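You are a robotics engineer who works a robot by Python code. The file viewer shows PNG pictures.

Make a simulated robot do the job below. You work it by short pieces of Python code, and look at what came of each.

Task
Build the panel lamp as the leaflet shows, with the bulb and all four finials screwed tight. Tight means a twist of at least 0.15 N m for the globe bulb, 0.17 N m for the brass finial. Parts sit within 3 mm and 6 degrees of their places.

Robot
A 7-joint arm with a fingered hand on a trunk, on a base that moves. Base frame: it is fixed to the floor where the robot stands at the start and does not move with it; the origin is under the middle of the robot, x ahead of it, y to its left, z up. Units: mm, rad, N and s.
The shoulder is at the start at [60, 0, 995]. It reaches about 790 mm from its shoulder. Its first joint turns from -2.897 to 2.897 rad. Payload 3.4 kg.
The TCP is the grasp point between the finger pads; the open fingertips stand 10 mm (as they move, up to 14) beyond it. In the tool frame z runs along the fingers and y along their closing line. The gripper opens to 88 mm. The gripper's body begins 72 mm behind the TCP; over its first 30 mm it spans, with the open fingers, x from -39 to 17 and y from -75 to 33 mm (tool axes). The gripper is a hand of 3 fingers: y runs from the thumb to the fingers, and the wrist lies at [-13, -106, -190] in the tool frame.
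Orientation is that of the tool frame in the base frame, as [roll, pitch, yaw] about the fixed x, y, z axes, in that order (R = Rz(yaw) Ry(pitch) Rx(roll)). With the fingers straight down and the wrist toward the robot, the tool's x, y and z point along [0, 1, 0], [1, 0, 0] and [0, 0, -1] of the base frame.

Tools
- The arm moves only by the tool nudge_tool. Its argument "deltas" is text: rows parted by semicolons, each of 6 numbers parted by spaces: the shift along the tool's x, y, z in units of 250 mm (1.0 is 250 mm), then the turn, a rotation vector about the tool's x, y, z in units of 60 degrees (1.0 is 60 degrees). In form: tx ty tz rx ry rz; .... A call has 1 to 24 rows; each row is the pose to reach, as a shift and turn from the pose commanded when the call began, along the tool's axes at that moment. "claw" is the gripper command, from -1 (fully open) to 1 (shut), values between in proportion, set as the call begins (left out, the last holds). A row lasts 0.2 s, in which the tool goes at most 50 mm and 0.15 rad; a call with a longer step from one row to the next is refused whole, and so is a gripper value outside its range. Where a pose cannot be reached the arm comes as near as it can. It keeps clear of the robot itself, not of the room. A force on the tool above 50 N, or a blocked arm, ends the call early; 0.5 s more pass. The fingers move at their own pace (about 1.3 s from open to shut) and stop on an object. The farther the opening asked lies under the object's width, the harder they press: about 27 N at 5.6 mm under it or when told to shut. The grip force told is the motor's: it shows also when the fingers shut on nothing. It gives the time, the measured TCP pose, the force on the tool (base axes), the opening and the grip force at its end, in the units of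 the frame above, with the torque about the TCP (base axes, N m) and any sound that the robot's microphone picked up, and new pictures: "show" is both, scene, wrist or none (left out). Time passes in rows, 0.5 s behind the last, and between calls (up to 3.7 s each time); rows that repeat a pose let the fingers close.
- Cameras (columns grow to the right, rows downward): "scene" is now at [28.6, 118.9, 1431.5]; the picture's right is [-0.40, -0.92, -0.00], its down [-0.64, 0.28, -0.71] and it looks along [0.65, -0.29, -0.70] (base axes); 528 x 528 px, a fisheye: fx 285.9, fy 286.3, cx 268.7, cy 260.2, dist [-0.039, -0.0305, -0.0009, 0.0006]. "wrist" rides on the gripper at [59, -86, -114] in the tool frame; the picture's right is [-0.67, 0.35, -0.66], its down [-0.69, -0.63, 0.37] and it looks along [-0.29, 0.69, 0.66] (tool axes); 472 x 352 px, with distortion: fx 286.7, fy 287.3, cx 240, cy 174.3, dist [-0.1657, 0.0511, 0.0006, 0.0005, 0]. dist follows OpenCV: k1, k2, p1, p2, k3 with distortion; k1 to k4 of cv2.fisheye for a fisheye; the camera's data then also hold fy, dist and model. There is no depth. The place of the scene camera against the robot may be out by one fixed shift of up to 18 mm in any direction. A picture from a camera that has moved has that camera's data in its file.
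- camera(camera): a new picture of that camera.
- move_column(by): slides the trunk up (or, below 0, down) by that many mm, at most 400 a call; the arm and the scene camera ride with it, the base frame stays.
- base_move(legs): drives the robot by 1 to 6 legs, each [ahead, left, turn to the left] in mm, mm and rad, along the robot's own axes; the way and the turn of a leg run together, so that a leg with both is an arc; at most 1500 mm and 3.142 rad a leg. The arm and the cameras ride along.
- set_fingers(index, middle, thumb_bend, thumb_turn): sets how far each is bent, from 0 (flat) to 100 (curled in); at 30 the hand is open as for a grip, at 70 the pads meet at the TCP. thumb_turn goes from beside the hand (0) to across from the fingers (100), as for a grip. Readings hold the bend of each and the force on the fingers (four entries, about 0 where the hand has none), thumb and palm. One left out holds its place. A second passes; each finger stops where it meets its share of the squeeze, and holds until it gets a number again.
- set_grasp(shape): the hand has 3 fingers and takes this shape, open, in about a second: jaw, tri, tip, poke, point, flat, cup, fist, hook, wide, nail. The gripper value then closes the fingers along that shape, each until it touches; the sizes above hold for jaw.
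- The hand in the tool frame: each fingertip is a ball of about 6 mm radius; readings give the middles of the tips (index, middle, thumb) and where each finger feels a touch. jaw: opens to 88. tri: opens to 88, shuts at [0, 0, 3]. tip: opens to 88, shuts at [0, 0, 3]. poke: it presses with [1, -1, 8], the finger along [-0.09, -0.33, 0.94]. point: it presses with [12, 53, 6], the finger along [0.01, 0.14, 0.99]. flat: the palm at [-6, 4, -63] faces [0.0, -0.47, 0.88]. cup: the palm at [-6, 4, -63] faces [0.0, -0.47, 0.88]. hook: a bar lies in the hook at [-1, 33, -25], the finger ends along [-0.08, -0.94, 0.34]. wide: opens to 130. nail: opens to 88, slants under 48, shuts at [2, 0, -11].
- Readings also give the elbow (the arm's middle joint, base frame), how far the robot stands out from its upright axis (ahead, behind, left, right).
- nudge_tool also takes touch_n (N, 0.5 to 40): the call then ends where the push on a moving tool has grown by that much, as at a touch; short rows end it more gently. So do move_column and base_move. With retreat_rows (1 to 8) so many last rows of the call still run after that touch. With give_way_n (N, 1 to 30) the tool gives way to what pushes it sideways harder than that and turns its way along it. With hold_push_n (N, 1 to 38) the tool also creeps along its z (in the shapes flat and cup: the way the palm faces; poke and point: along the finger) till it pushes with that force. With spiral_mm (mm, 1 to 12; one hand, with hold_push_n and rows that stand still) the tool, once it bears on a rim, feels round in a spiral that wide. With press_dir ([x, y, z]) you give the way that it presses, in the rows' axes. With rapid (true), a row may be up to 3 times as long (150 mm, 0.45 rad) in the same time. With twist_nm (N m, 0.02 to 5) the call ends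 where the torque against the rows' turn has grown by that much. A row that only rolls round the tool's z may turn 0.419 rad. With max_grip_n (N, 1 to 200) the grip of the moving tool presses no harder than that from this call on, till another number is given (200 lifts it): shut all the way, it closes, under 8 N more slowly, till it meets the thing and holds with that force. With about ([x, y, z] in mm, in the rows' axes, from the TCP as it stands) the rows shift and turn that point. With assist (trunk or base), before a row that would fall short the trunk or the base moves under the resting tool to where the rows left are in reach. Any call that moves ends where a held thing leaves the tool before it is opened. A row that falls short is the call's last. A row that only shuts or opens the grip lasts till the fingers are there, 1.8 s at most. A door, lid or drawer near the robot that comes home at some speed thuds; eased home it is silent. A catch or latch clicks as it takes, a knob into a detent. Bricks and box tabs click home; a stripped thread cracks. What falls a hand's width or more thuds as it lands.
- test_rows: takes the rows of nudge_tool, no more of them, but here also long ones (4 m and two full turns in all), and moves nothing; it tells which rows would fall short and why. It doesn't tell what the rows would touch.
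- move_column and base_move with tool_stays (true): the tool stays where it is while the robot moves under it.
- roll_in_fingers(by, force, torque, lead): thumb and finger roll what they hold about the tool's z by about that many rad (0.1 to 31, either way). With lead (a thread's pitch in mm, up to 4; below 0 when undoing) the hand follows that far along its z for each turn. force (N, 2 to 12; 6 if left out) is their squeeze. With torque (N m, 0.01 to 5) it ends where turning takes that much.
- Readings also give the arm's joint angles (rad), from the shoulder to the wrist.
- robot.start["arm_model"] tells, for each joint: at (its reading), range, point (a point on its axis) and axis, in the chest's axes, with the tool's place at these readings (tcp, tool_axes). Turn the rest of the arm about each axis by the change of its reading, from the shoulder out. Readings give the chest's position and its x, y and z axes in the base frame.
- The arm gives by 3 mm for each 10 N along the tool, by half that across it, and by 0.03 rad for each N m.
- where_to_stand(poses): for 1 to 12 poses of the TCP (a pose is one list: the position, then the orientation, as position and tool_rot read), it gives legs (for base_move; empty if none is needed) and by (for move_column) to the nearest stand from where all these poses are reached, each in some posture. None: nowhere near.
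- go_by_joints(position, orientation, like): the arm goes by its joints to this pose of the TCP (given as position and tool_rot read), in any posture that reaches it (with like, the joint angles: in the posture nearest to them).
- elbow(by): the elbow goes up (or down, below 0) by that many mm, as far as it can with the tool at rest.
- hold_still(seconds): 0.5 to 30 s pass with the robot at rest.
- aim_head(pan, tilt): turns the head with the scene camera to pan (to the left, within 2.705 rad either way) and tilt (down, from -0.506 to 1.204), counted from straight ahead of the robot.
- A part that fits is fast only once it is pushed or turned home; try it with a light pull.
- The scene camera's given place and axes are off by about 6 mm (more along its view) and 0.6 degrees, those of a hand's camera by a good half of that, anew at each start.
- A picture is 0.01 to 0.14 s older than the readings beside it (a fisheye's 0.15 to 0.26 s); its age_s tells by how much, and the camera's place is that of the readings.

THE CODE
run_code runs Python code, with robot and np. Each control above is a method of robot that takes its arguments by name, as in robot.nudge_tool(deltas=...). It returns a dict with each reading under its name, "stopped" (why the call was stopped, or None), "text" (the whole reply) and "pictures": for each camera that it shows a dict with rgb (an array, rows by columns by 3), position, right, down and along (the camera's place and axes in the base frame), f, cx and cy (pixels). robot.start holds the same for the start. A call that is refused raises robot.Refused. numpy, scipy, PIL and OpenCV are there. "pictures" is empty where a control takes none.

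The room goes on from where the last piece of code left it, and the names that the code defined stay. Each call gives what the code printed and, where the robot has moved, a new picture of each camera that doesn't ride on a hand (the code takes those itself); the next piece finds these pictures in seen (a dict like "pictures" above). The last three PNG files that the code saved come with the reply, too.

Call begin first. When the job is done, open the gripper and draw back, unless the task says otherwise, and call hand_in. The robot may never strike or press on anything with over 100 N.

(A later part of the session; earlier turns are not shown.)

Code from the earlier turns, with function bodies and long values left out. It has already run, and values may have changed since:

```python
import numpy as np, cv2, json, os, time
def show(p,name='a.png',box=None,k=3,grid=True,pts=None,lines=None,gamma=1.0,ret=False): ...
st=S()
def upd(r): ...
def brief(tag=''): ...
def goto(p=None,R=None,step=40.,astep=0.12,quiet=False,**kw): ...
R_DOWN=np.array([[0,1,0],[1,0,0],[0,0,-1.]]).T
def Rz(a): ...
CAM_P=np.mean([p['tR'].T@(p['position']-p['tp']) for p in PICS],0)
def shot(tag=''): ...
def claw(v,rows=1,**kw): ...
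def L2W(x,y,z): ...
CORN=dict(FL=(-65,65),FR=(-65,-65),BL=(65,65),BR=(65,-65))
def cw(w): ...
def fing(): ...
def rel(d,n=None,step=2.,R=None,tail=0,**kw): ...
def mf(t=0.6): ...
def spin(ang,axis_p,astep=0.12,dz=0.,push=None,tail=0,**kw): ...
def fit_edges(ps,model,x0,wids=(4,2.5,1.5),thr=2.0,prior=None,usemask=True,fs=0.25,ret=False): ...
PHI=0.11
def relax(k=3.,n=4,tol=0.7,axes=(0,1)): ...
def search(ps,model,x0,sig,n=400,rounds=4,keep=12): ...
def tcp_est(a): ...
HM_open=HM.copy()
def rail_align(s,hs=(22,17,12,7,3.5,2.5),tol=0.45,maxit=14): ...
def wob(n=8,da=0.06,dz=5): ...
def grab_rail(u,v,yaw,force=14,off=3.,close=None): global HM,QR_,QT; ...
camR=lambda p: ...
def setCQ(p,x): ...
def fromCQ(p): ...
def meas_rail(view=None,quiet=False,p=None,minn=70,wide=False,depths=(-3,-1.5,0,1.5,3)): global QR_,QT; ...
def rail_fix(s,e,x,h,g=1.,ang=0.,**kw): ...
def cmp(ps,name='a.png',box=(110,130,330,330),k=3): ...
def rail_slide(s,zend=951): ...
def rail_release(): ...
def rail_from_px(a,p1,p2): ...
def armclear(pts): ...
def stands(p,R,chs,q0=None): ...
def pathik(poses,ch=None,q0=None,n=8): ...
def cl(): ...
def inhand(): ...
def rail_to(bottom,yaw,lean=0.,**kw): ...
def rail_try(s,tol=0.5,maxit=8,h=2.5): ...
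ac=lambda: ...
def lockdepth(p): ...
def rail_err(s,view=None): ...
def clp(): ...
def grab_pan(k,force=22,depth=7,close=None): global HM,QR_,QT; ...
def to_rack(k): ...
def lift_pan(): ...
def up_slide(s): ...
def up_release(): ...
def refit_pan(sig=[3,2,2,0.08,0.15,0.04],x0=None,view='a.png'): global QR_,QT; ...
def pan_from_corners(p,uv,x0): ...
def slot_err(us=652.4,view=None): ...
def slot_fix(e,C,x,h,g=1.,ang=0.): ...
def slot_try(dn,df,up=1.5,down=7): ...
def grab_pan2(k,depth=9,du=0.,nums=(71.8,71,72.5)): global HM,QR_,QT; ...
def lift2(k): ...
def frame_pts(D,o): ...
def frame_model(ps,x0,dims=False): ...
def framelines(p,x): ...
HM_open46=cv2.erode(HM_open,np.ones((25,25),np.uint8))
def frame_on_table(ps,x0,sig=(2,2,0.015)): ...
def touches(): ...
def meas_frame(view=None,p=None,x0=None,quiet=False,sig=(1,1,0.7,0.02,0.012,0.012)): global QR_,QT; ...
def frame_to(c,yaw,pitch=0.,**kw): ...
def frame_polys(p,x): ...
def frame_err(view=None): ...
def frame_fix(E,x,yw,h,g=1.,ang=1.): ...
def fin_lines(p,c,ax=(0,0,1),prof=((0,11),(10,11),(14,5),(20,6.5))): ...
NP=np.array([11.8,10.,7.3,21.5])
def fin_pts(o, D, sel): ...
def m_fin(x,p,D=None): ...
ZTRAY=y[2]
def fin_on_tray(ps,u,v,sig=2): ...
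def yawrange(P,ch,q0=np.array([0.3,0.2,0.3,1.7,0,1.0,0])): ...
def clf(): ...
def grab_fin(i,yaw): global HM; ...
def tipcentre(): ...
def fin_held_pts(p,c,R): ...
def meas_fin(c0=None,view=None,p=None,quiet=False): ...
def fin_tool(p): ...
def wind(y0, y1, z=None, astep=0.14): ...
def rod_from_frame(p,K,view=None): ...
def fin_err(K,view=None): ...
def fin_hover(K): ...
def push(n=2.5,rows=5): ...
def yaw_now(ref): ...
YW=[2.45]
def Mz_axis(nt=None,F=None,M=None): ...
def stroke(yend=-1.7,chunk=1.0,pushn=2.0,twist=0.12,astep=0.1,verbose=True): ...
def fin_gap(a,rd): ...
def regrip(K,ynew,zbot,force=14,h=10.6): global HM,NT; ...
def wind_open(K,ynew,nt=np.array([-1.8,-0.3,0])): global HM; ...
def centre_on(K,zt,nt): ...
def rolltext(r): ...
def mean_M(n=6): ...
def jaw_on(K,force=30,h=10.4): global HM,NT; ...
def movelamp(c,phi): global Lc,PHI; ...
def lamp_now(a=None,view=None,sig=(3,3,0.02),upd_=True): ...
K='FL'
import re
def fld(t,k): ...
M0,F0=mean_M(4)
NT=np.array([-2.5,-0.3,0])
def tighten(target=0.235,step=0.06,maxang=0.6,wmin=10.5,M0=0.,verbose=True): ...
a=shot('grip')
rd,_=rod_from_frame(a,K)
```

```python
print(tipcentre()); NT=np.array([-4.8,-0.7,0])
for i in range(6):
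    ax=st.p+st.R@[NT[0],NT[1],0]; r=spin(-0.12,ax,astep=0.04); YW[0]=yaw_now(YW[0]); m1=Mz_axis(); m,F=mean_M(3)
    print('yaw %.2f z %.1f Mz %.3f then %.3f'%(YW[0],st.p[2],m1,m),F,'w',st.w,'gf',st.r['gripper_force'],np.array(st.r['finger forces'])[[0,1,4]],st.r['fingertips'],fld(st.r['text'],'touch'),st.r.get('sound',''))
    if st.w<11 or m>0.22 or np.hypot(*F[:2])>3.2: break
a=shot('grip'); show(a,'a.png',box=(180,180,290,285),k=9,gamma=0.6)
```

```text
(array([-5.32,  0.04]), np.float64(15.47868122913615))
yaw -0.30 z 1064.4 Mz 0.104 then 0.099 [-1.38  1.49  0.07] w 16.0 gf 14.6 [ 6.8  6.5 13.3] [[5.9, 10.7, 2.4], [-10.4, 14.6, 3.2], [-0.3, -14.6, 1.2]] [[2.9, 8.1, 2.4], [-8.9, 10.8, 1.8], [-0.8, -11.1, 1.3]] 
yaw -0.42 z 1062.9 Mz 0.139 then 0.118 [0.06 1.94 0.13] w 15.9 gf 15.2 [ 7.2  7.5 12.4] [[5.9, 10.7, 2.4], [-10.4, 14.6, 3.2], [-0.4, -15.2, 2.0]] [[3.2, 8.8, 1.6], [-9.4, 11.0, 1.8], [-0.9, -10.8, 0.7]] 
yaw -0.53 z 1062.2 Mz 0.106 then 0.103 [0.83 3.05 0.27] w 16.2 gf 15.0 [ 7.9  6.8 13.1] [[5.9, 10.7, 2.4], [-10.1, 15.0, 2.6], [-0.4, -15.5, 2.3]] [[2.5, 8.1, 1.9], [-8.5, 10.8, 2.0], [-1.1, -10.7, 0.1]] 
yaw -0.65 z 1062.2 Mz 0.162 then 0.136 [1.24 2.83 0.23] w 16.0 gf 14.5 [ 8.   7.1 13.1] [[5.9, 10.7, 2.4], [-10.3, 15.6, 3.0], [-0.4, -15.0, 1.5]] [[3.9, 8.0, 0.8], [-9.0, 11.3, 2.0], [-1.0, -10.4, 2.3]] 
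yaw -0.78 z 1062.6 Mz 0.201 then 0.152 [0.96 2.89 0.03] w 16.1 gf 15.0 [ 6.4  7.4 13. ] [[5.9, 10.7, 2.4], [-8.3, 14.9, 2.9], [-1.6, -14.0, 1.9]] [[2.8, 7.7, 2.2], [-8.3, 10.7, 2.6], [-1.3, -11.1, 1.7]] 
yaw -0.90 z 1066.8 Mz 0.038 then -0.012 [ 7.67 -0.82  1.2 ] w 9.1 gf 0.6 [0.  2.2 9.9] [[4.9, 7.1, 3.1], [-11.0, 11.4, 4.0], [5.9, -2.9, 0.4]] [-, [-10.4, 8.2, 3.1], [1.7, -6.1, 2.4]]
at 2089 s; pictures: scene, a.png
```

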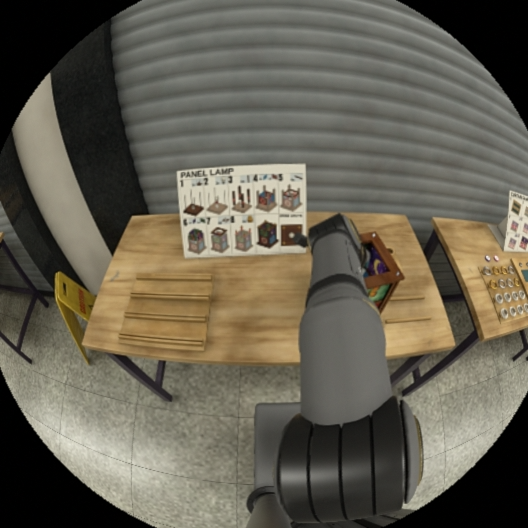

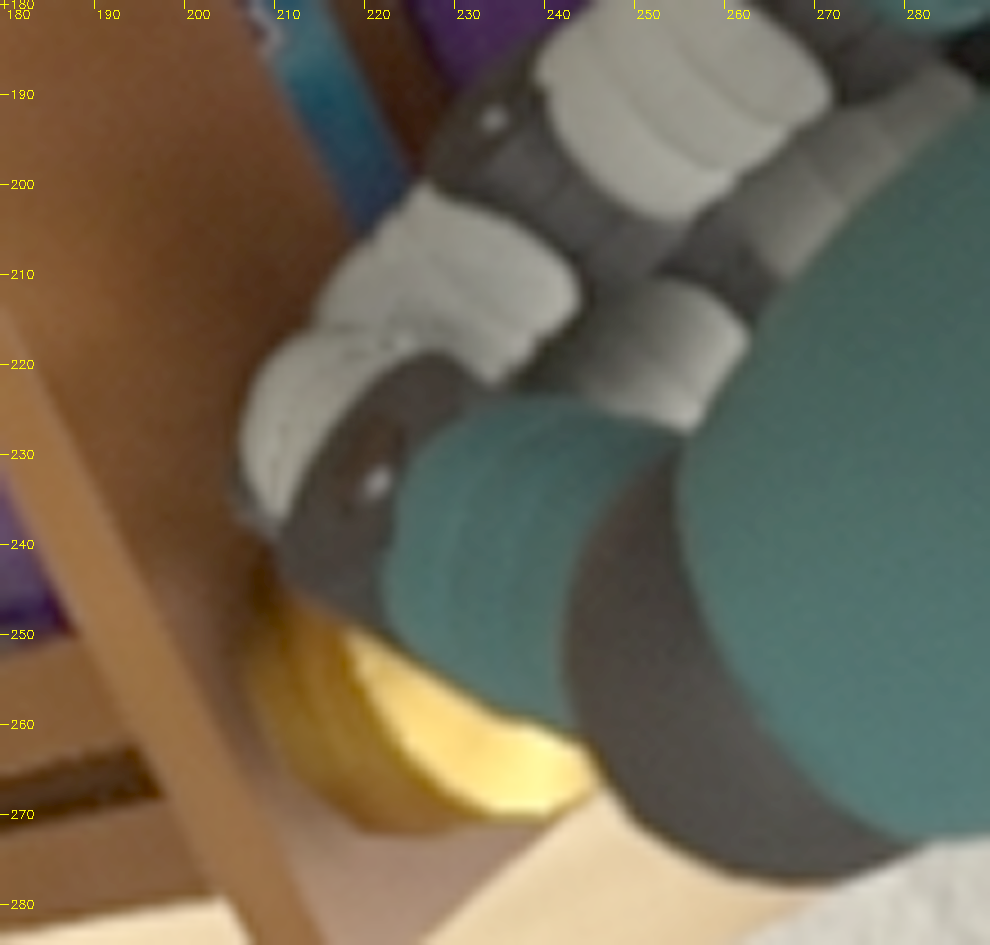

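```python
print(st.q, st.p, st.R[:,2]); 
for t in st.log[-8:]: print(fld(t,'position'),fld(t,'tool_rot'),fld(t,'force'),fld(t,'moment'),fld(t,'joint angles'),fld(t,'grip_width'))
x0=np.r_[L2W(0,0,1053),PHI,0,0]; m=frame_model([a],x0)
y,s_=search([a],m,x0,[4,4,1.5,0.04,0.015,0.015],n=1200); x,info,E=fit_edges([a],m,y,wids=(2.2,1.5,1.2),ret=True,prior=[3,3,2,.05,.03,.03],thr=1.3); print(x0,x,info,s_)
show(a,'a.png',k=2.5,gamma=0.7,pts=E[0][1][E[0][3]],lines=framelines(a,x))
```

```text
[ 1.04 -0.46  1.09  2.24 -0.18  0.75  1.09] [ 546.51  -70.94 1066.8 ] [-0.  0. -1.]
[473.9, -271.8, 1062.4] [-3.139, 0.006, 0.4] [1.9, 0.8, -0.7] [-0.01, -0.04, 0.2] [0.941, -0.452, 0.981, 2.29, -0.161, 0.681, 0.958] 16.1
[473.9, -271.9, 1062.6] [-3.136, 0.008, 0.4] [1.6, 2.4, -0.4] [0.0, -0.02, 0.16] [0.941, -0.45, 0.979, 2.288, -0.161, 0.682, 0.956] 16.1
[473.9, -271.9, 1062.6] [-3.136, 0.008, 0.4] [2.5, 2.4, 0.5] [-0.05, -0.03, 0.13] [0.941, -0.45, 0.979, 2.288, -0.161, 0.682, 0.956] 16.1
[473.5, -272.1, 1062.6] [-3.135, 0.008, 0.397] [1.9, 2.1, 0.0] [0.0, -0.05, 0.14] [0.941, -0.45, 0.979, 2.29, -0.161, 0.682, 0.956] 16.1
[475.5, -273.1, 1063.2] [-3.141, 0.005, 0.277] [6.4, -3.7, -0.5] [0.06, -0.02, 0.06] [1.042, -0.461, 1.091, 2.248, -0.178, 0.747, 1.094] 13.6
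[476.7, -274.1, 1064.0] [3.141, 0.003, 0.277] [6.9, -4.2, -0.2] [-0.03, -0.03, 0.03] [1.042, -0.461, 1.089, 2.246, -0.178, 0.747, 1.094] 7.9
[477.4, -275.2, 1066.7] [-3.139, 0.002, 0.276] [6.2, -3.7, 3.0] [-0.02, -0.06, -0.01] [1.042, -0.461, 1.087, 2.243, -0.178, 0.75, 1.094] 7.5
[477.4, -275.3, 1066.8] [-3.139, 0.002, 0.276] [7.2, -3.2, 0.8] [-0.03, -0.02, 0.01] [1.042, -0.461, 1.087, 2.243, -0.178, 0.75, 1.094] 9.1
[ 615.9  -123.44 1053.      0.22    0.      0.  ] [ 613.95 -122.14 1053.4     0.24   -0.01    0.  ] (254, 0.17) 7.341496462086005
at 2089 s; pictures: a.png
```

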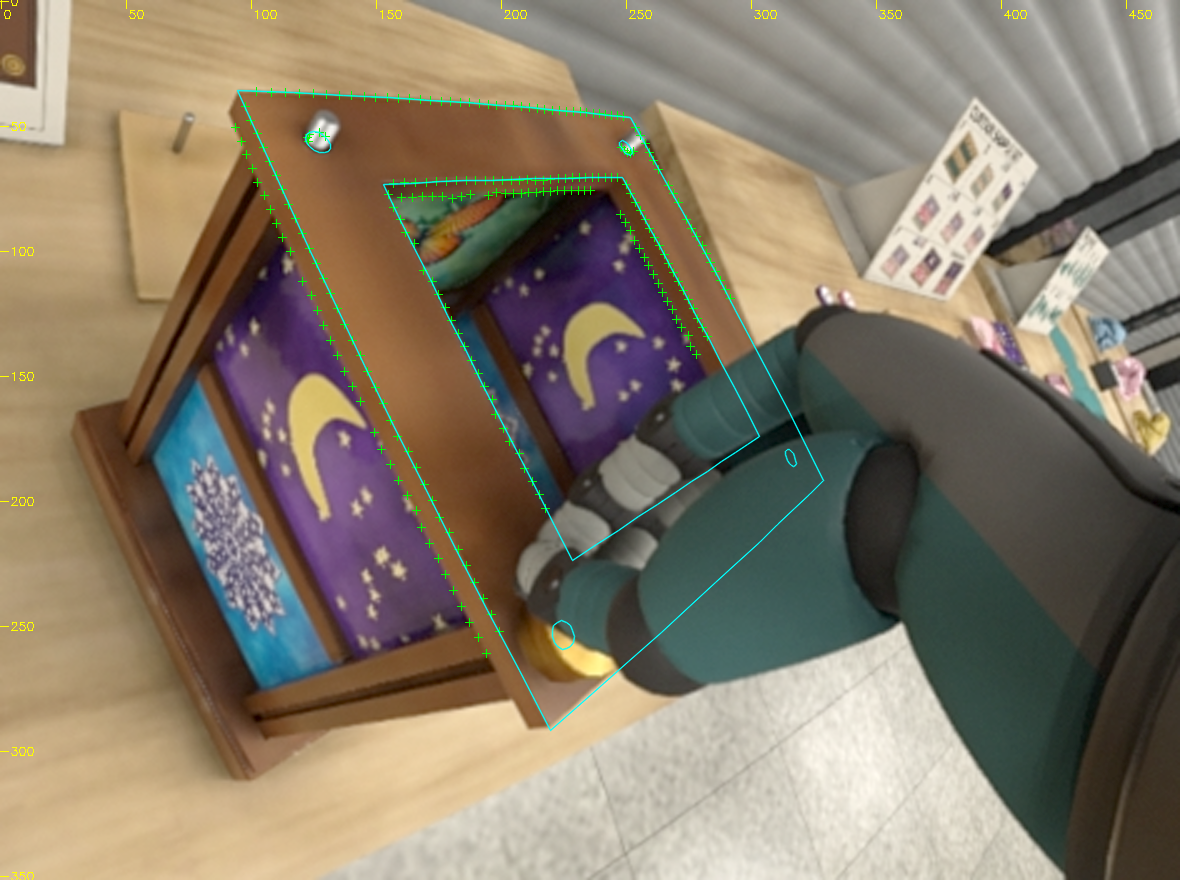

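```python
for i in range(6):
    F=mf(); 
    if np.hypot(*F[:2])<0.8: break
    d=np.r_[F[:2]/np.hypot(*F[:2])*1.5,0]; r=rel(d,n=2,tail=1); print(F,st.p,st.w,r['finger forces'],r['fingertips'])
r=rel([0,0,36],step=3,touch_n=2.5); brief()
claw(cw(42),rows=5); HM=HM_open46; lamp_now(view='a.png')
```

```text
[7.16 0.42 3.5 ] [ 544.67  -69.65 1065.1 ] 9.7 [0.2, 2.5, 0.1, 0.0, 6.0, 0.0] [[5.5, 7.1, 3.0], [-9.7, 13.0, 4.5], [5.3, -9.5, 1.9]]
[5.74 1.65 1.16] [ 546.09  -69.16 1066.5 ] 9.2 [0.4, 3.1, 0.0, 0.1, 4.7, 0.0] [[5.3, 6.3, 3.6], [-8.8, 12.5, 4.3], [5.3, -9.9, 1.7]]
[3.65 0.7  0.62] [ 547.38  -71.23 1065.4 ] 8.5 [0.1, 2.1, 0.0, 0.0, 3.4, 0.0] [[4.8, 6.9, 3.4], [-9.8, 11.8, 4.6], [4.0, -10.0, 2.1]]
[3.79 0.67 0.59] [ 549.05  -69.77 1066.9 ] 9.0 [0.0, 1.4, 0.0, 0.0, 3.0, 0.0] [[4.8, 6.9, 3.4], [-9.5, 12.0, 3.5], [2.3, -12.3, 1.4]]
[2.38 0.77 0.41] [ 549.01  -69.68 1064.7 ] 9.0 [0.1, 1.2, 0.0, 0.0, 2.2, 0.1] [[4.8, 6.9, 3.4], [-10.6, 10.0, 3.5], [1.0, -12.3, 1.8]]
[2.44 1.08 0.12] [ 549.22  -68.08 1065.2 ] 8.9 [0.0, 1.2, 0.0, 0.1, 1.3, 0.0] [[4.8, 6.9, 3.4], [-10.6, 10.0, 3.5], [1.0, -12.3, 1.8]]
 p [ 551.   -69.2 1074.1] z [-0. -0. -1.] y [ 0.62 -0.78  0.  ] F [ 0.5  0.1 -1. ] M [0.   0.   0.03] w 9.8 gf 0.0 stop stopped in row 5: the held thing left the tool; the commanded pose is now the measured one
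lamp [ 613.77 -122.43] 0.2407 (212, 0.16) score 8.13 moved [-2.13  1.02] 0.018
at 2102 s; pictures: scene, a.png
```

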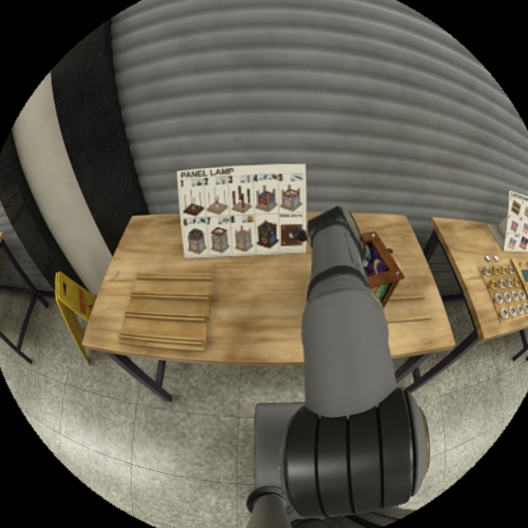

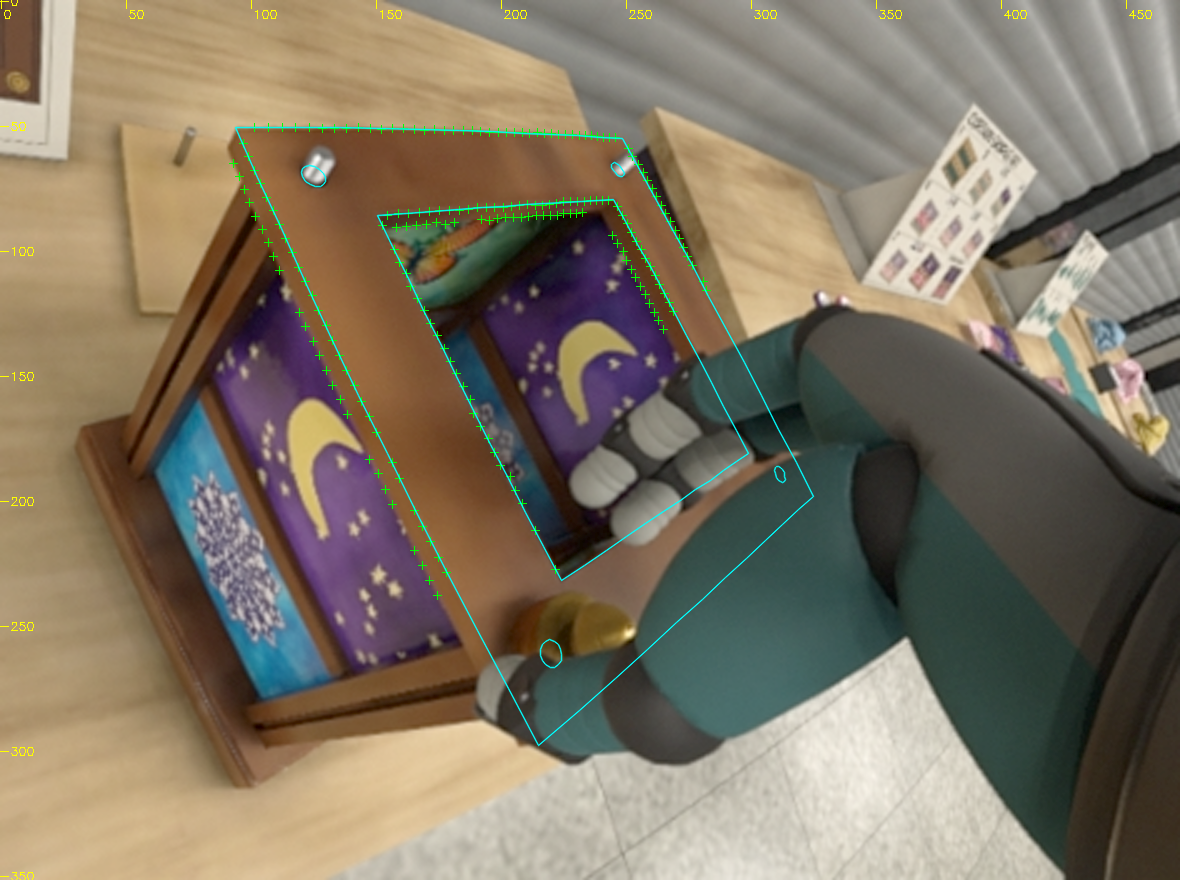

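```python
import io,contextlib
def quiet(f,*a,**k):
    with contextlib.redirect_stdout(io.StringIO()): return f(*a,**k)
NTD=np.array([-2.2,-0.4,0.])
def axis_tool(K):
    a=shot('rod'); rd,pts=quiet(rod_from_frame,a,K); return a,rd,a['tR'].T@(rd-tcp_est(a)),len(pts)
def jaw_grip(K,force=15):
    global HM
    HM=HM_open46; rod=L2W(*CORN[K],0)
    if st.p[2]>1072 or np.linalg.norm((rod-st.R@NTD-st.p)[:2])>4:
        r=goto(rod+[0,0,max(st.p[2],1072)]-st.R@NTD,st.R,step=4,touch_n=2.5,quiet=True)
        if r.get('stopped'): raise RuntimeError('touched')
    for i in range(3):
        a,rd,t,n=axis_tool(K); d=rd+[0,0,13]-st.R@NTD-tcp_est(a)
        if np.abs(d).max()<0.8: break
        r=rel(d,step=2,tail=2,touch_n=2.5)
    r=rel([0,0,-7],step=0.5,touch_n=1.5); zt=st.p[2]
    if not r.get('stopped') or zt>1065.5 or zt<1060: brief(); raise RuntimeError('frame not felt')
    a,rd,t,n=axis_tool(K); t0=t[2]; d=st.R@(t-NTD); rel([d[0],d[1],1.8],n=1,tail=2)
    a,rd,t,n=axis_tool(K); print('touch z %.1f (camera %.1f)'%(zt,t0),'axis in tool',t,n)
    if np.hypot(*(t-NTD)[:2])>1.0 or not 0.9<t[2]-t0<2.8:
        d=st.R@(t-NTD); rel([d[0],d[1],np.clip(t0+1.7-t[2],-1,1)*0.7],n=1,tail=2); a,rd,t,n=axis_tool(K); print('axis in tool',t,n)
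    claw(cw(9),rows=8,max_grip_n=force); HM=HM_open; fing(); touches(); return t0+1.6
def turn_servo(K,h,target=0.23,step=0.1,maxang=1.2,nav=3):
    global NT
    tot=0; m=0
    a,rd,t,n=axis_tool(K)
    while tot<maxang-1e-6:
        e=np.clip((t-np.r_[NTD[:2],h])*[0.6,0.6,0.5],-1.2,1.2)*(n>40); ax=st.p+st.R@np.r_[t[:2],0] if n>40 else st.p+st.R@NTD
        Rn=Rz(-step)@st.R; pn=ax+Rz(-step)@(st.p+st.R@e-ax)
        r=rel(pn-st.p,n=max(2,int(round(step/0.04))),R=Rn,tail=1); tot+=step; YW[0]=yaw_now(YW[0]); snd=r.get('sound','')
        a,rd,t,n=axis_tool(K); NT=np.r_[t[:2],0] if n>40 else NTD
        m1=Mz_axis(); m=m1; F=st.F
        if m1>target-0.1: m,F=mean_M(nav); m=(m*nav+m1)/(nav+1)
        print('yaw %.2f z %.1f Mz %.3f (first %.3f) Ft'%(YW[0],st.p[2],m,m1),(st.R.T@F).round(1),'axis',t.round(1),n,'w',st.w,'gf',st.r['gripper_force'],np.array(st.r['finger forces'])[[0,1,4]],'touch z',re.findall(r'(-?[\d.]+)\]',fld(st.r['text'],'touch')),r.get('stopped') or '',snd)
        if st.w<11.5 or st.r['finger forces'][4]<3 or np.hypot(*F[:2])>5: print('GRIP DOUBTFUL'); break
        if m>target or snd: break
    return m
rel([0,0,3],n=1); h=jaw_grip('FL'); print(h,mean_M(3))
```

```text
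touch z 1062.8 (camera 8.3) axis in tool [-2.27 -0.28  9.3 ] 89
w 14.9 gf 14.2 tips [[6.8, 14.1, 4.8], [-8.8, 12.9, 4.3], [0.4, -14.6, 2.0]] ff [9.7, 4.1, 0.1, 0.0, 13.5, 0.0] bend [62.0, 63.0, 62.0, 100.0]
['touch: [[5.5, 10.9, 4.2], [-6.2, 9.6, 2.7], [0.2, -10.9, 0.4]]']
9.938930003792235 (np.float64(-0.011797055112274265), array([-0.69, -2.42, -0.2 ]))
at 2113 s; pictures: scene
```

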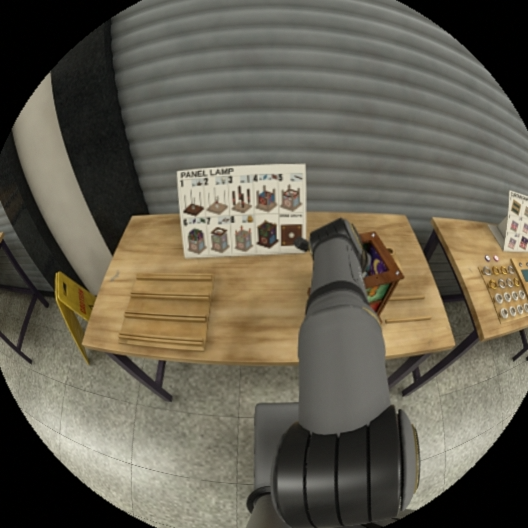

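```python
ZT=[1062.8]
def axis_tool(K):
    a=shot('rod'); rd,pts=quiet(rod_from_frame,a,K); t=a['tR'].T@(rd-tcp_est(a)); hh=st.p[2]-ZT[0]+10.0; ray=t-CAM_P
    t=t+0.6*(hh-t[2])*ray/ray[2]; t[2]=hh
    return a,rd,t,len(pts)
print(axis_tool('FL')[2:],tipcentre()); YW[0]=yaw_now(-0.9)
m=turn_servo('FL',11.6,maxang=0.7)
```

```text
(array([-2.71, -0.05, 10.7 ]), 100) (array([-1.43, -0.06]), np.float64(14.650788106417906))
yaw -1.00 z 1063.6 Mz 0.055 (first 0.055) Ft [ 1.2  1.9 -0.1] axis [-1.8  0.9 10.8] 108 w 15.7 gf 14.5 [10.5  4.9 13.5] touch z ['3.0', '2.6', '1.4']  
yaw -1.09 z 1063.5 Mz 0.097 (first 0.097) Ft [1.  0.8 0.1] axis [-2.2  1.1 10.7] 116 w 15.7 gf 14.7 [10.7  5.  14.6] touch z ['2.6', '2.6', '2.6']  
yaw -1.20 z 1064.0 Mz 0.115 (first 0.115) Ft [ 0.8 -2.3  1.9] axis [-2.4  0.6 11.2] 139 w 15.8 gf 14.7 [10.3  4.3 13.6] touch z ['2.8', '2.8', '1.8']  
yaw -1.30 z 1065.2 Mz 0.052 (first 0.052) Ft [ 4.6 -1.   3.1] axis [-4.7  0.6 12.4] 157 w 15.0 gf 14.9 [ 7.7  5.1 12.6] touch z ['2.4', '3.8', '1.4']  
yaw -1.40 z 1063.0 Mz 0.062 (first 0.062) Ft [ 3.6 -2.1  3.4] axis [-5.6 -0.  10.2] 160 w 16.1 gf 15.0 [ 7.4  5.6 13.6] touch z ['1.7', '2.5', '0.4']  
yaw -1.49 z 1062.9 Mz 0.083 (first 0.083) Ft [ 3.6 -2.6  2.7] axis [-2.6 -1.6 10.1] 88 w 16.1 gf 14.7 [ 7.5  6.1 13.9] touch z ['1.4', '3.2', '0.6']  
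yaw -1.59 z 1068.0 Mz 0.067 (first 0.171) Ft [ 7.7  1.6 -2.1] axis [-3.2 -1.3 10.6] 83 w 9.5 gf 2.1 [4.6 3.8 6.1] touch z ['5.3', '4.5', '6.5']  
GRIP DOUBTFUL
at 2121 s; pictures: scene
```

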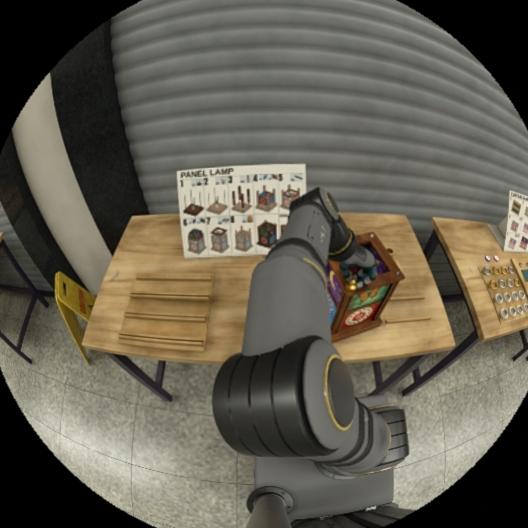

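```python
fing(); touches(); brief()
def ease_off():
    for i in range(6):
        F=mf()
        if np.hypot(*F[:2])<1.5: break
        d=np.r_[F[:2]/np.hypot(*F[:2])*1.2,0]; r=rel(d,n=2,tail=1); print(F,st.p,st.w,r['finger forces'],r['fingertips'])
ease_off(); claw(cw(42),rows=5); fing(); brief(); HM=HM_open46; rel([0,0,4],n=2,tail=1); lamp_now(view='a.png')
```

```text
w 9.5 gf 2.1 tips [[4.8, 3.8, 2.9], [-9.3, 14.2, 5.7], [5.3, -7.0, 0.6]] ff [4.6, 3.8, 0.0, 0.0, 6.1, 0.0] bend [71.0, 62.0, 66.0, 99.0]
['touch: [[3.3, 2.5, 5.3], [-9.1, 9.9, 4.5], [2.7, -7.0, 6.5]]']
 p [ 539.7  -77.9 1068. ] z [-0.  0. -1.] y [-0.03 -1.   -0.  ] F [ 8.2 -2.9  4.3] M [ 0.02 -0.03  0.02] w 9.5 gf 2.1 stop None
[ 7.73 -3.05  4.55] [ 539.57  -78.48 1068.2 ] 9.7 [0.2, 2.5, 0.0, 0.0, 7.5, 0.0] [[5.0, 9.4, 3.1], [-9.8, 13.4, 5.0], [5.9, -7.9, 1.8]]
[ 5.34 -2.32  4.59] [ 540.33  -78.49 1068.8 ] 8.7 [0.5, 4.1, 0.0, 0.0, 7.5, 0.1] [[5.0, 5.6, 1.5], [-9.8, 13.4, 5.0], [5.3, -7.4, 1.6]]
[ 5.23 -2.24  4.02] [ 540.74  -78.43 1068.8 ] 8.7 [0.4, 4.9, 0.0, 0.0, 7.4, 0.0] [[5.1, 5.8, 2.3], [-8.9, 12.8, 5.0], [5.6, -9.1, 1.9]]
[ 3.94 -2.65  4.71] [ 542.16  -80.54 1069.7 ] 9.2 [0.0, 3.9, 0.0, 0.0, 6.2, 0.1] [[4.9, 5.6, 2.6], [-9.6, 11.9, 5.2], [3.6, -8.3, 2.4]]
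[ 3.39 -2.09  4.83] [ 541.9   -80.44 1068.7 ] 8.9 [0.0, 2.4, 0.0, 0.1, 5.4, 0.1] [[4.5, 8.5, 3.2], [-8.8, 12.5, 4.6], [4.4, -10.3, 2.7]]
[ 2.82 -1.74  4.8 ] [ 543.44  -80.23 1067.9 ] 9.3 [0.0, 2.0, 0.1, 0.0, 3.7, 0.0] [[4.5, 8.5, 3.2], [-8.8, 12.5, 4.6], [3.2, -11.3, 2.2]]
w 42.7 gf 0.0 tips [[5.0, 27.3, 3.1], [-8.9, 26.7, 3.1], [0.7, -27.6, 3.3]] ff [0.1, 0.1, 0.1, 0.0, 0.1, 0.1] bend [51.0, 51.0, 51.0, 100.0]
 p [ 542.1  -79.9 1066. ] z [-0.  0. -1.] y [-0.03 -1.   -0.  ] F [-0.2 -0.3  0.3] M [-0.    0.03  0.  ] w 42.7 gf 0.0 stop None
lamp [ 611.83 -121.72] 0.2816 (241, 0.21) score 7.84 moved [-1.93  0.7 ] 0.041
at 2134 s; pictures: scene, a.png
```

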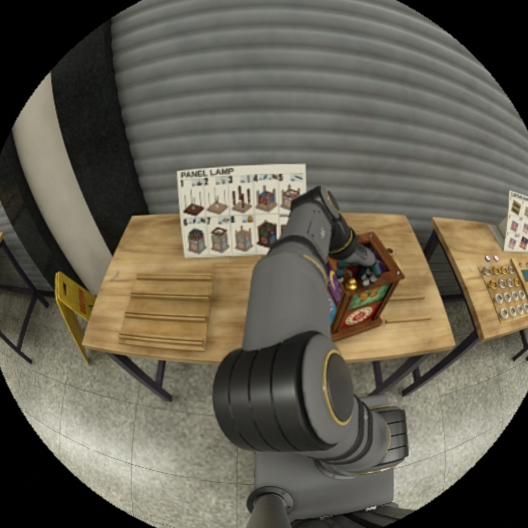

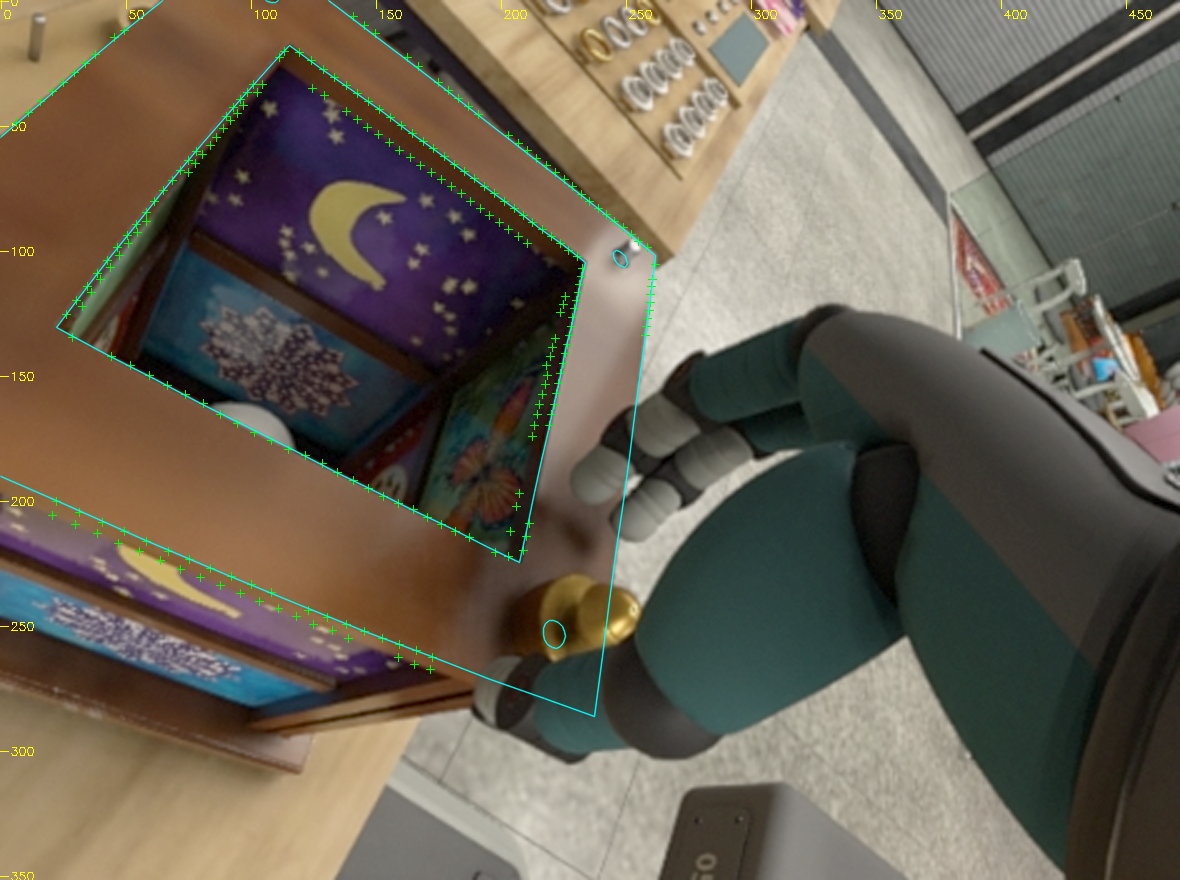

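```python
rod=L2W(*CORN[K],0); r=rel([0,0,18],step=3,touch_n=2.5); 
for y in (-1.0,-0.4):
    R=Rz(y)@R_DOWN; goto(rod+[0,0,1090],R,astep=0.14,quiet=True,touch_n=4)
YW[0]=yaw_now(-0.4)
upd(robot.set_grasp(shape='tip')); claw(cw(36),rows=6,max_grip_n=200); fing()
def tip_on(K,up=1.6,nt=np.array([0.,0,0])):
    global HM
    HM=HM_open46; rod=L2W(*CORN[K],0)
    r=goto(rod+[0,0,1069]-st.R@nt,st.R,step=4,touch_n=2.5,quiet=True)
    if r.get('stopped'): raise RuntimeError('touched')
    for i in range(3):
        a,rd,t,n=axis_tool(K); d=st.R@(t-nt-[0,0,13.])
        if np.abs(d).max()<0.8: break
        r=rel(d,step=2,tail=2,touch_n=2.5)
    r=rel([0,0,-7],step=0.5,touch_n=1.5); zt=st.p[2]; touches()
    if not r.get('stopped') or zt>1065.5 or zt<1059: brief(); raise RuntimeError('frame not felt')
    a,rd,t,n=axis_tool(K); d=st.R@(t-nt); rel([d[0],d[1],up],n=1,tail=2)
    for i in range(2):
        a,rd,t,n=axis_tool(K); print('touch z %.1f now %.1f'%(zt,st.p[2]),'axis in tool',t,n)
        if np.hypot(*(t-nt)[:2])<0.9 and abs(st.p[2]-zt-up)<0.9: break
        d=st.R@(t-nt); rel([d[0],d[1],(zt+up-st.p[2])*0.7],n=1,tail=2)
    return zt
zt=tip_on('FL'); a=shot('rod'); rd,_=rod_from_frame(a,K); show(a,'a.png',box=(130,150,330,320),k=5,gamma=0.6,lines=fin_lines(a,rd,prof=((0,NP[0]),(NP[1],NP[0]),(27.5,0.3)))); fing()
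```

```text
w 35.8 gf 0.0 tips [[-0.3, 24.5, 3.2], [-6.8, -3.0, -40.6], [-0.8, -24.0, 2.8]] ff [0.1, 0.0, 0.0, 0.0, 0.0, 0.1] bend [53.0, 93.0, 53.0, 100.0]
[]
touch z 1060.2 now 1062.2 axis in tool [-0.1   0.68  9.4 ] 92
rod FL [ 530.32  -76.88 1053.24    0.29] off [-1.01  0.47  0.24] (95, 0.22)
w 35.6 gf 0.0 tips [[0.1, 24.3, 4.1], [-6.8, -3.0, -40.6], [-0.8, -24.0, 2.8]] ff [0.0, 0.0, 0.1, 0.0, 0.0, 0.0] bend [52.0, 93.0, 54.0, 100.0]
at 2150 s; pictures: scene, a.png
```

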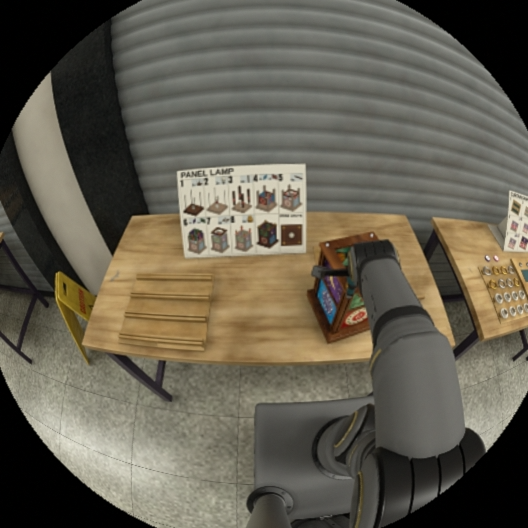

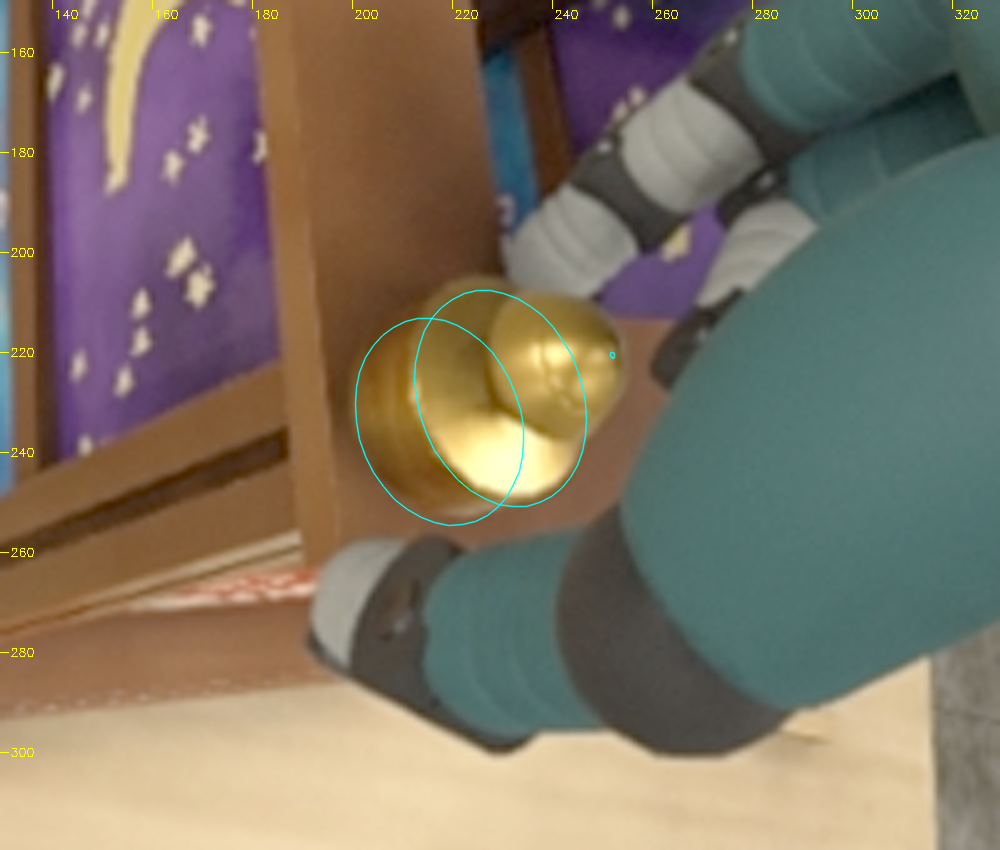

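```python
print(NP, ZTRAY)
rel([0,0,1063.9-st.p[2]],n=1,tail=2); a=shot('rod'); rd,_=rod_from_frame(a,K); print(st.p, a['tR'].T@(rd-tcp_est(a)))
p_,c=meas_fin(c0=rd,p=a,view='a.png')
```

```text
[11.59 10.82  7.65 18.22] 828.9486501295069
rod FL [ 529.74  -76.88 1053.79    0.29] off [-1.6   0.47  0.79] (93, 0.2)
[ 530.83  -76.48 1063.8 ] [-0.28 -0.52  9.86]
finial [ 531.66  -75.82 1053.79] in tool [1.44 0.84 9.86] (50, 0.18) tips say (array([41.26, -0.63]), np.float64(48.11985238487133))
at 2151 s; pictures: scene, a.png
```

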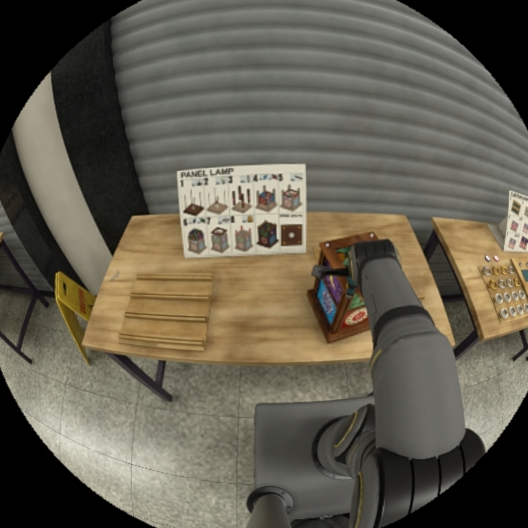

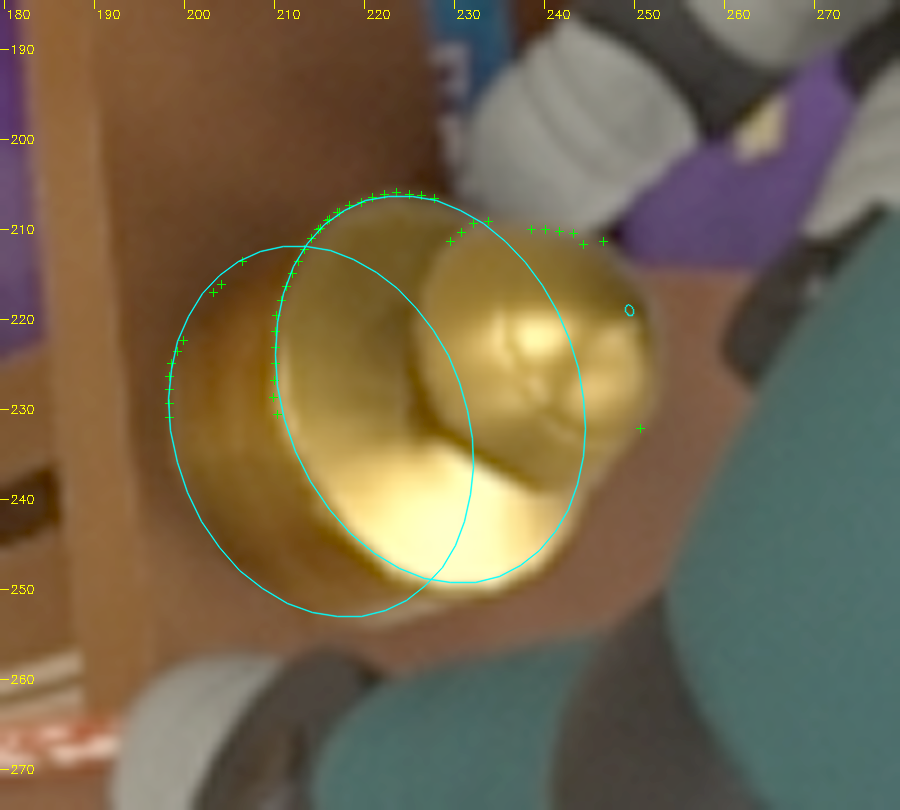

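```python
r=upd(robot.roll_in_fingers(by=2.5,force=12,torque=0.22,lead=1.0)); rolltext(r); brief(); print(yaw_now(-0.4))
lamp_now(view='a.png')
```

```text
position: [458.3, -277.4, 1062.7] | force: [-2.6, -3.0, -0.1] | mean force: [-1.43, -1.69, 0.38] | moment: [-0.06, 0.06, -0.04] | grip_width: 3.4 | gripper_force: 12.5 | finger forces: [3.1, 0.1, 0.0, 0.0, 2.3, 0.0] | fingertips: [[2.2, 5.2, 1.7], [-7.9, -3.0, -42.9], [-1.9, -1.0, 0.1]] | touch: [[4.6, 0.9, 2.2], -, [2.7, -2.6, -0.7]] | fingers rolled: 1.134 | strokes: 3 | stopped: the grip shut on nothing
 p [ 529.7  -80.2 1062.7] z [ 0. -0. -1.] y [ 0.92 -0.39  0.  ] F [-1.2 -3.8 -0.1] M [-0.08  0.03 -0.04] w 3.4 gf 12.5 stop the grip shut on nothing
-0.3957963267948963
lamp [ 605.02 -123.35] 0.1906 (107, 0.13) score 4.64 moved [-6.81 -1.63] -0.091
at 2168 s; pictures: scene, a.png
```

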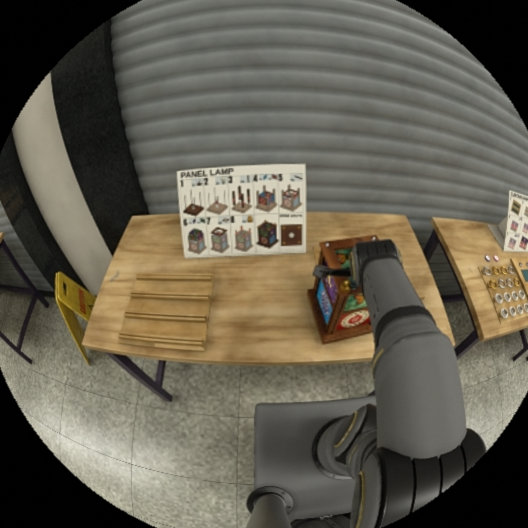

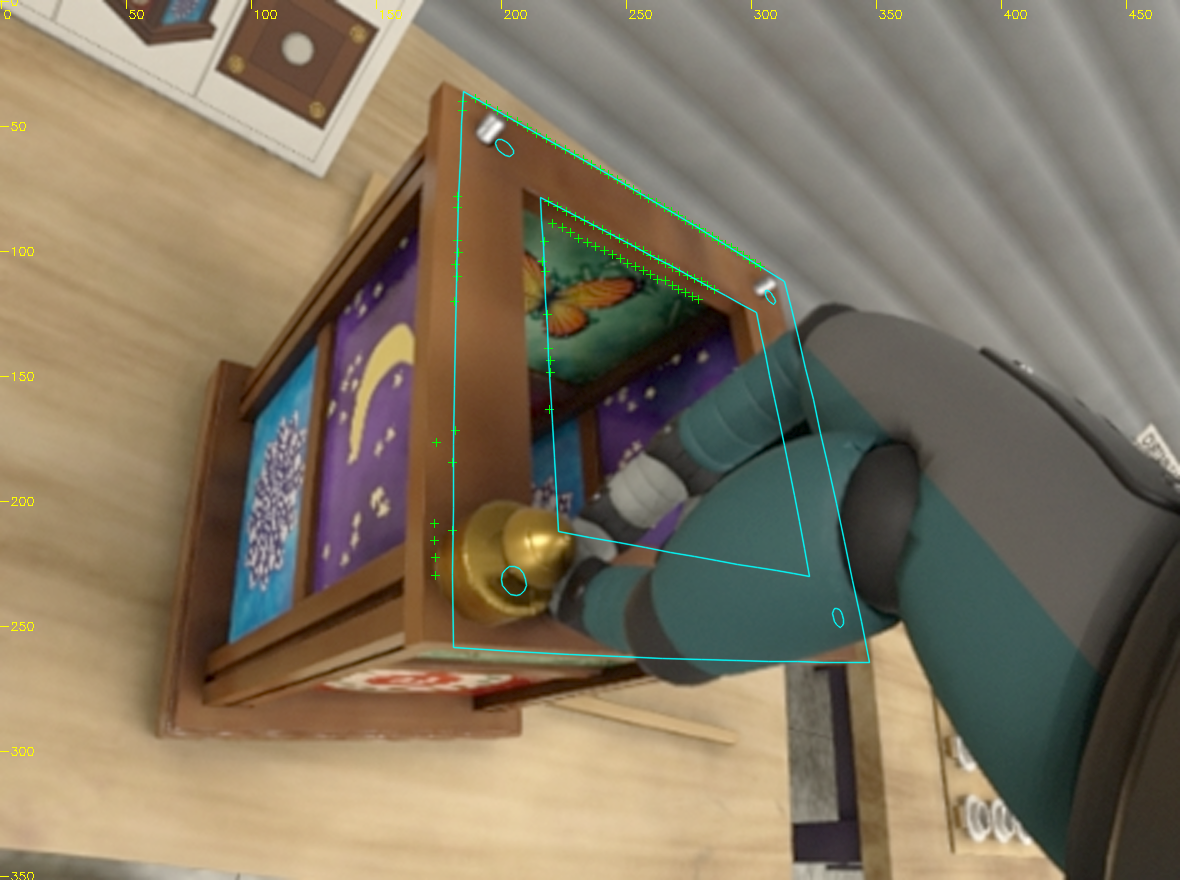

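```python
for i in range(8):
    F=mf()
    if np.hypot(*F[:2])<0.7: break
    d=np.r_[F[:2]/np.hypot(*F[:2])*1.5,0]; r=rel(d,n=2,tail=1); print(F,st.p,st.w,r['finger forces'],r['fingertips'])
rel(st.R@[-2,0,0],n=2)
for i in range(3):
    if st.p[2]<1095: r=rel([0,0,1100-st.p[2]],step=3,touch_n=2.5); brief()
upd(robot.set_grasp(shape='jaw')); claw(cw(42),rows=6,max_grip_n=40); HM=HM_open46
a=shot('lamp'); lamp_now(a,sig=(8,8,0.06)); lamp_now(a,view='a.png',sig=(5,5,0.04))
```

```text
[ 1.51 -2.25 -0.51] [ 531.55  -84.2  1064.2 ] 4.7 [9.0, 0.0, 0.0, 0.1, 0.0, 0.0] [[4.6, -8.3, -4.5], [-7.6, -0.1, -45.0], [-3.7, 10.6, -5.9]]
[ 1.57 -7.12  0.55] [ 531.65  -84.7  1062.7 ] 4.8 [7.6, 0.1, 0.1, 0.0, 0.0, 0.0] [[4.2, -11.1, -4.8], [-8.6, 1.3, -44.9], [-3.2, 12.0, -6.1]]
[ 0.12 -6.61 -0.73] [ 531.63  -84.92 1062.5 ] 4.8 [6.7, 0.0, 0.0, 0.0, 0.0, 0.0] [[4.2, -11.1, -4.8], [-7.5, 1.8, -44.7], [-3.4, 12.7, -6.4]]
[ 0.52 -4.75 -0.92] [ 531.41  -84.91 1063.  ] 4.9 [0.0, 0.0, 0.0, 0.0, 0.1, 0.0] [[5.6, -13.6, -6.7], [-7.5, 1.8, -44.7], [-3.4, 12.7, -6.4]]
 p [ 530.2  -86.8 1100.8] z [ 0.  0. -1.] y [ 0.92 -0.39  0.  ] F [ 0.2  0.2 -0.2] M [ 0.01 -0.02  0.  ] w 4.8 gf 27.2 stop None
lamp [ 604.35 -116.49] 0.1900 (195, 0.18) score 7.10 moved [-0.67  6.85] -0.001
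lamp [ 604.35 -116.49] 0.1900 (204, 0.18) score 7.34 moved [-0. -0.] 0.000
at 2182 s; pictures: scene, a.png
```

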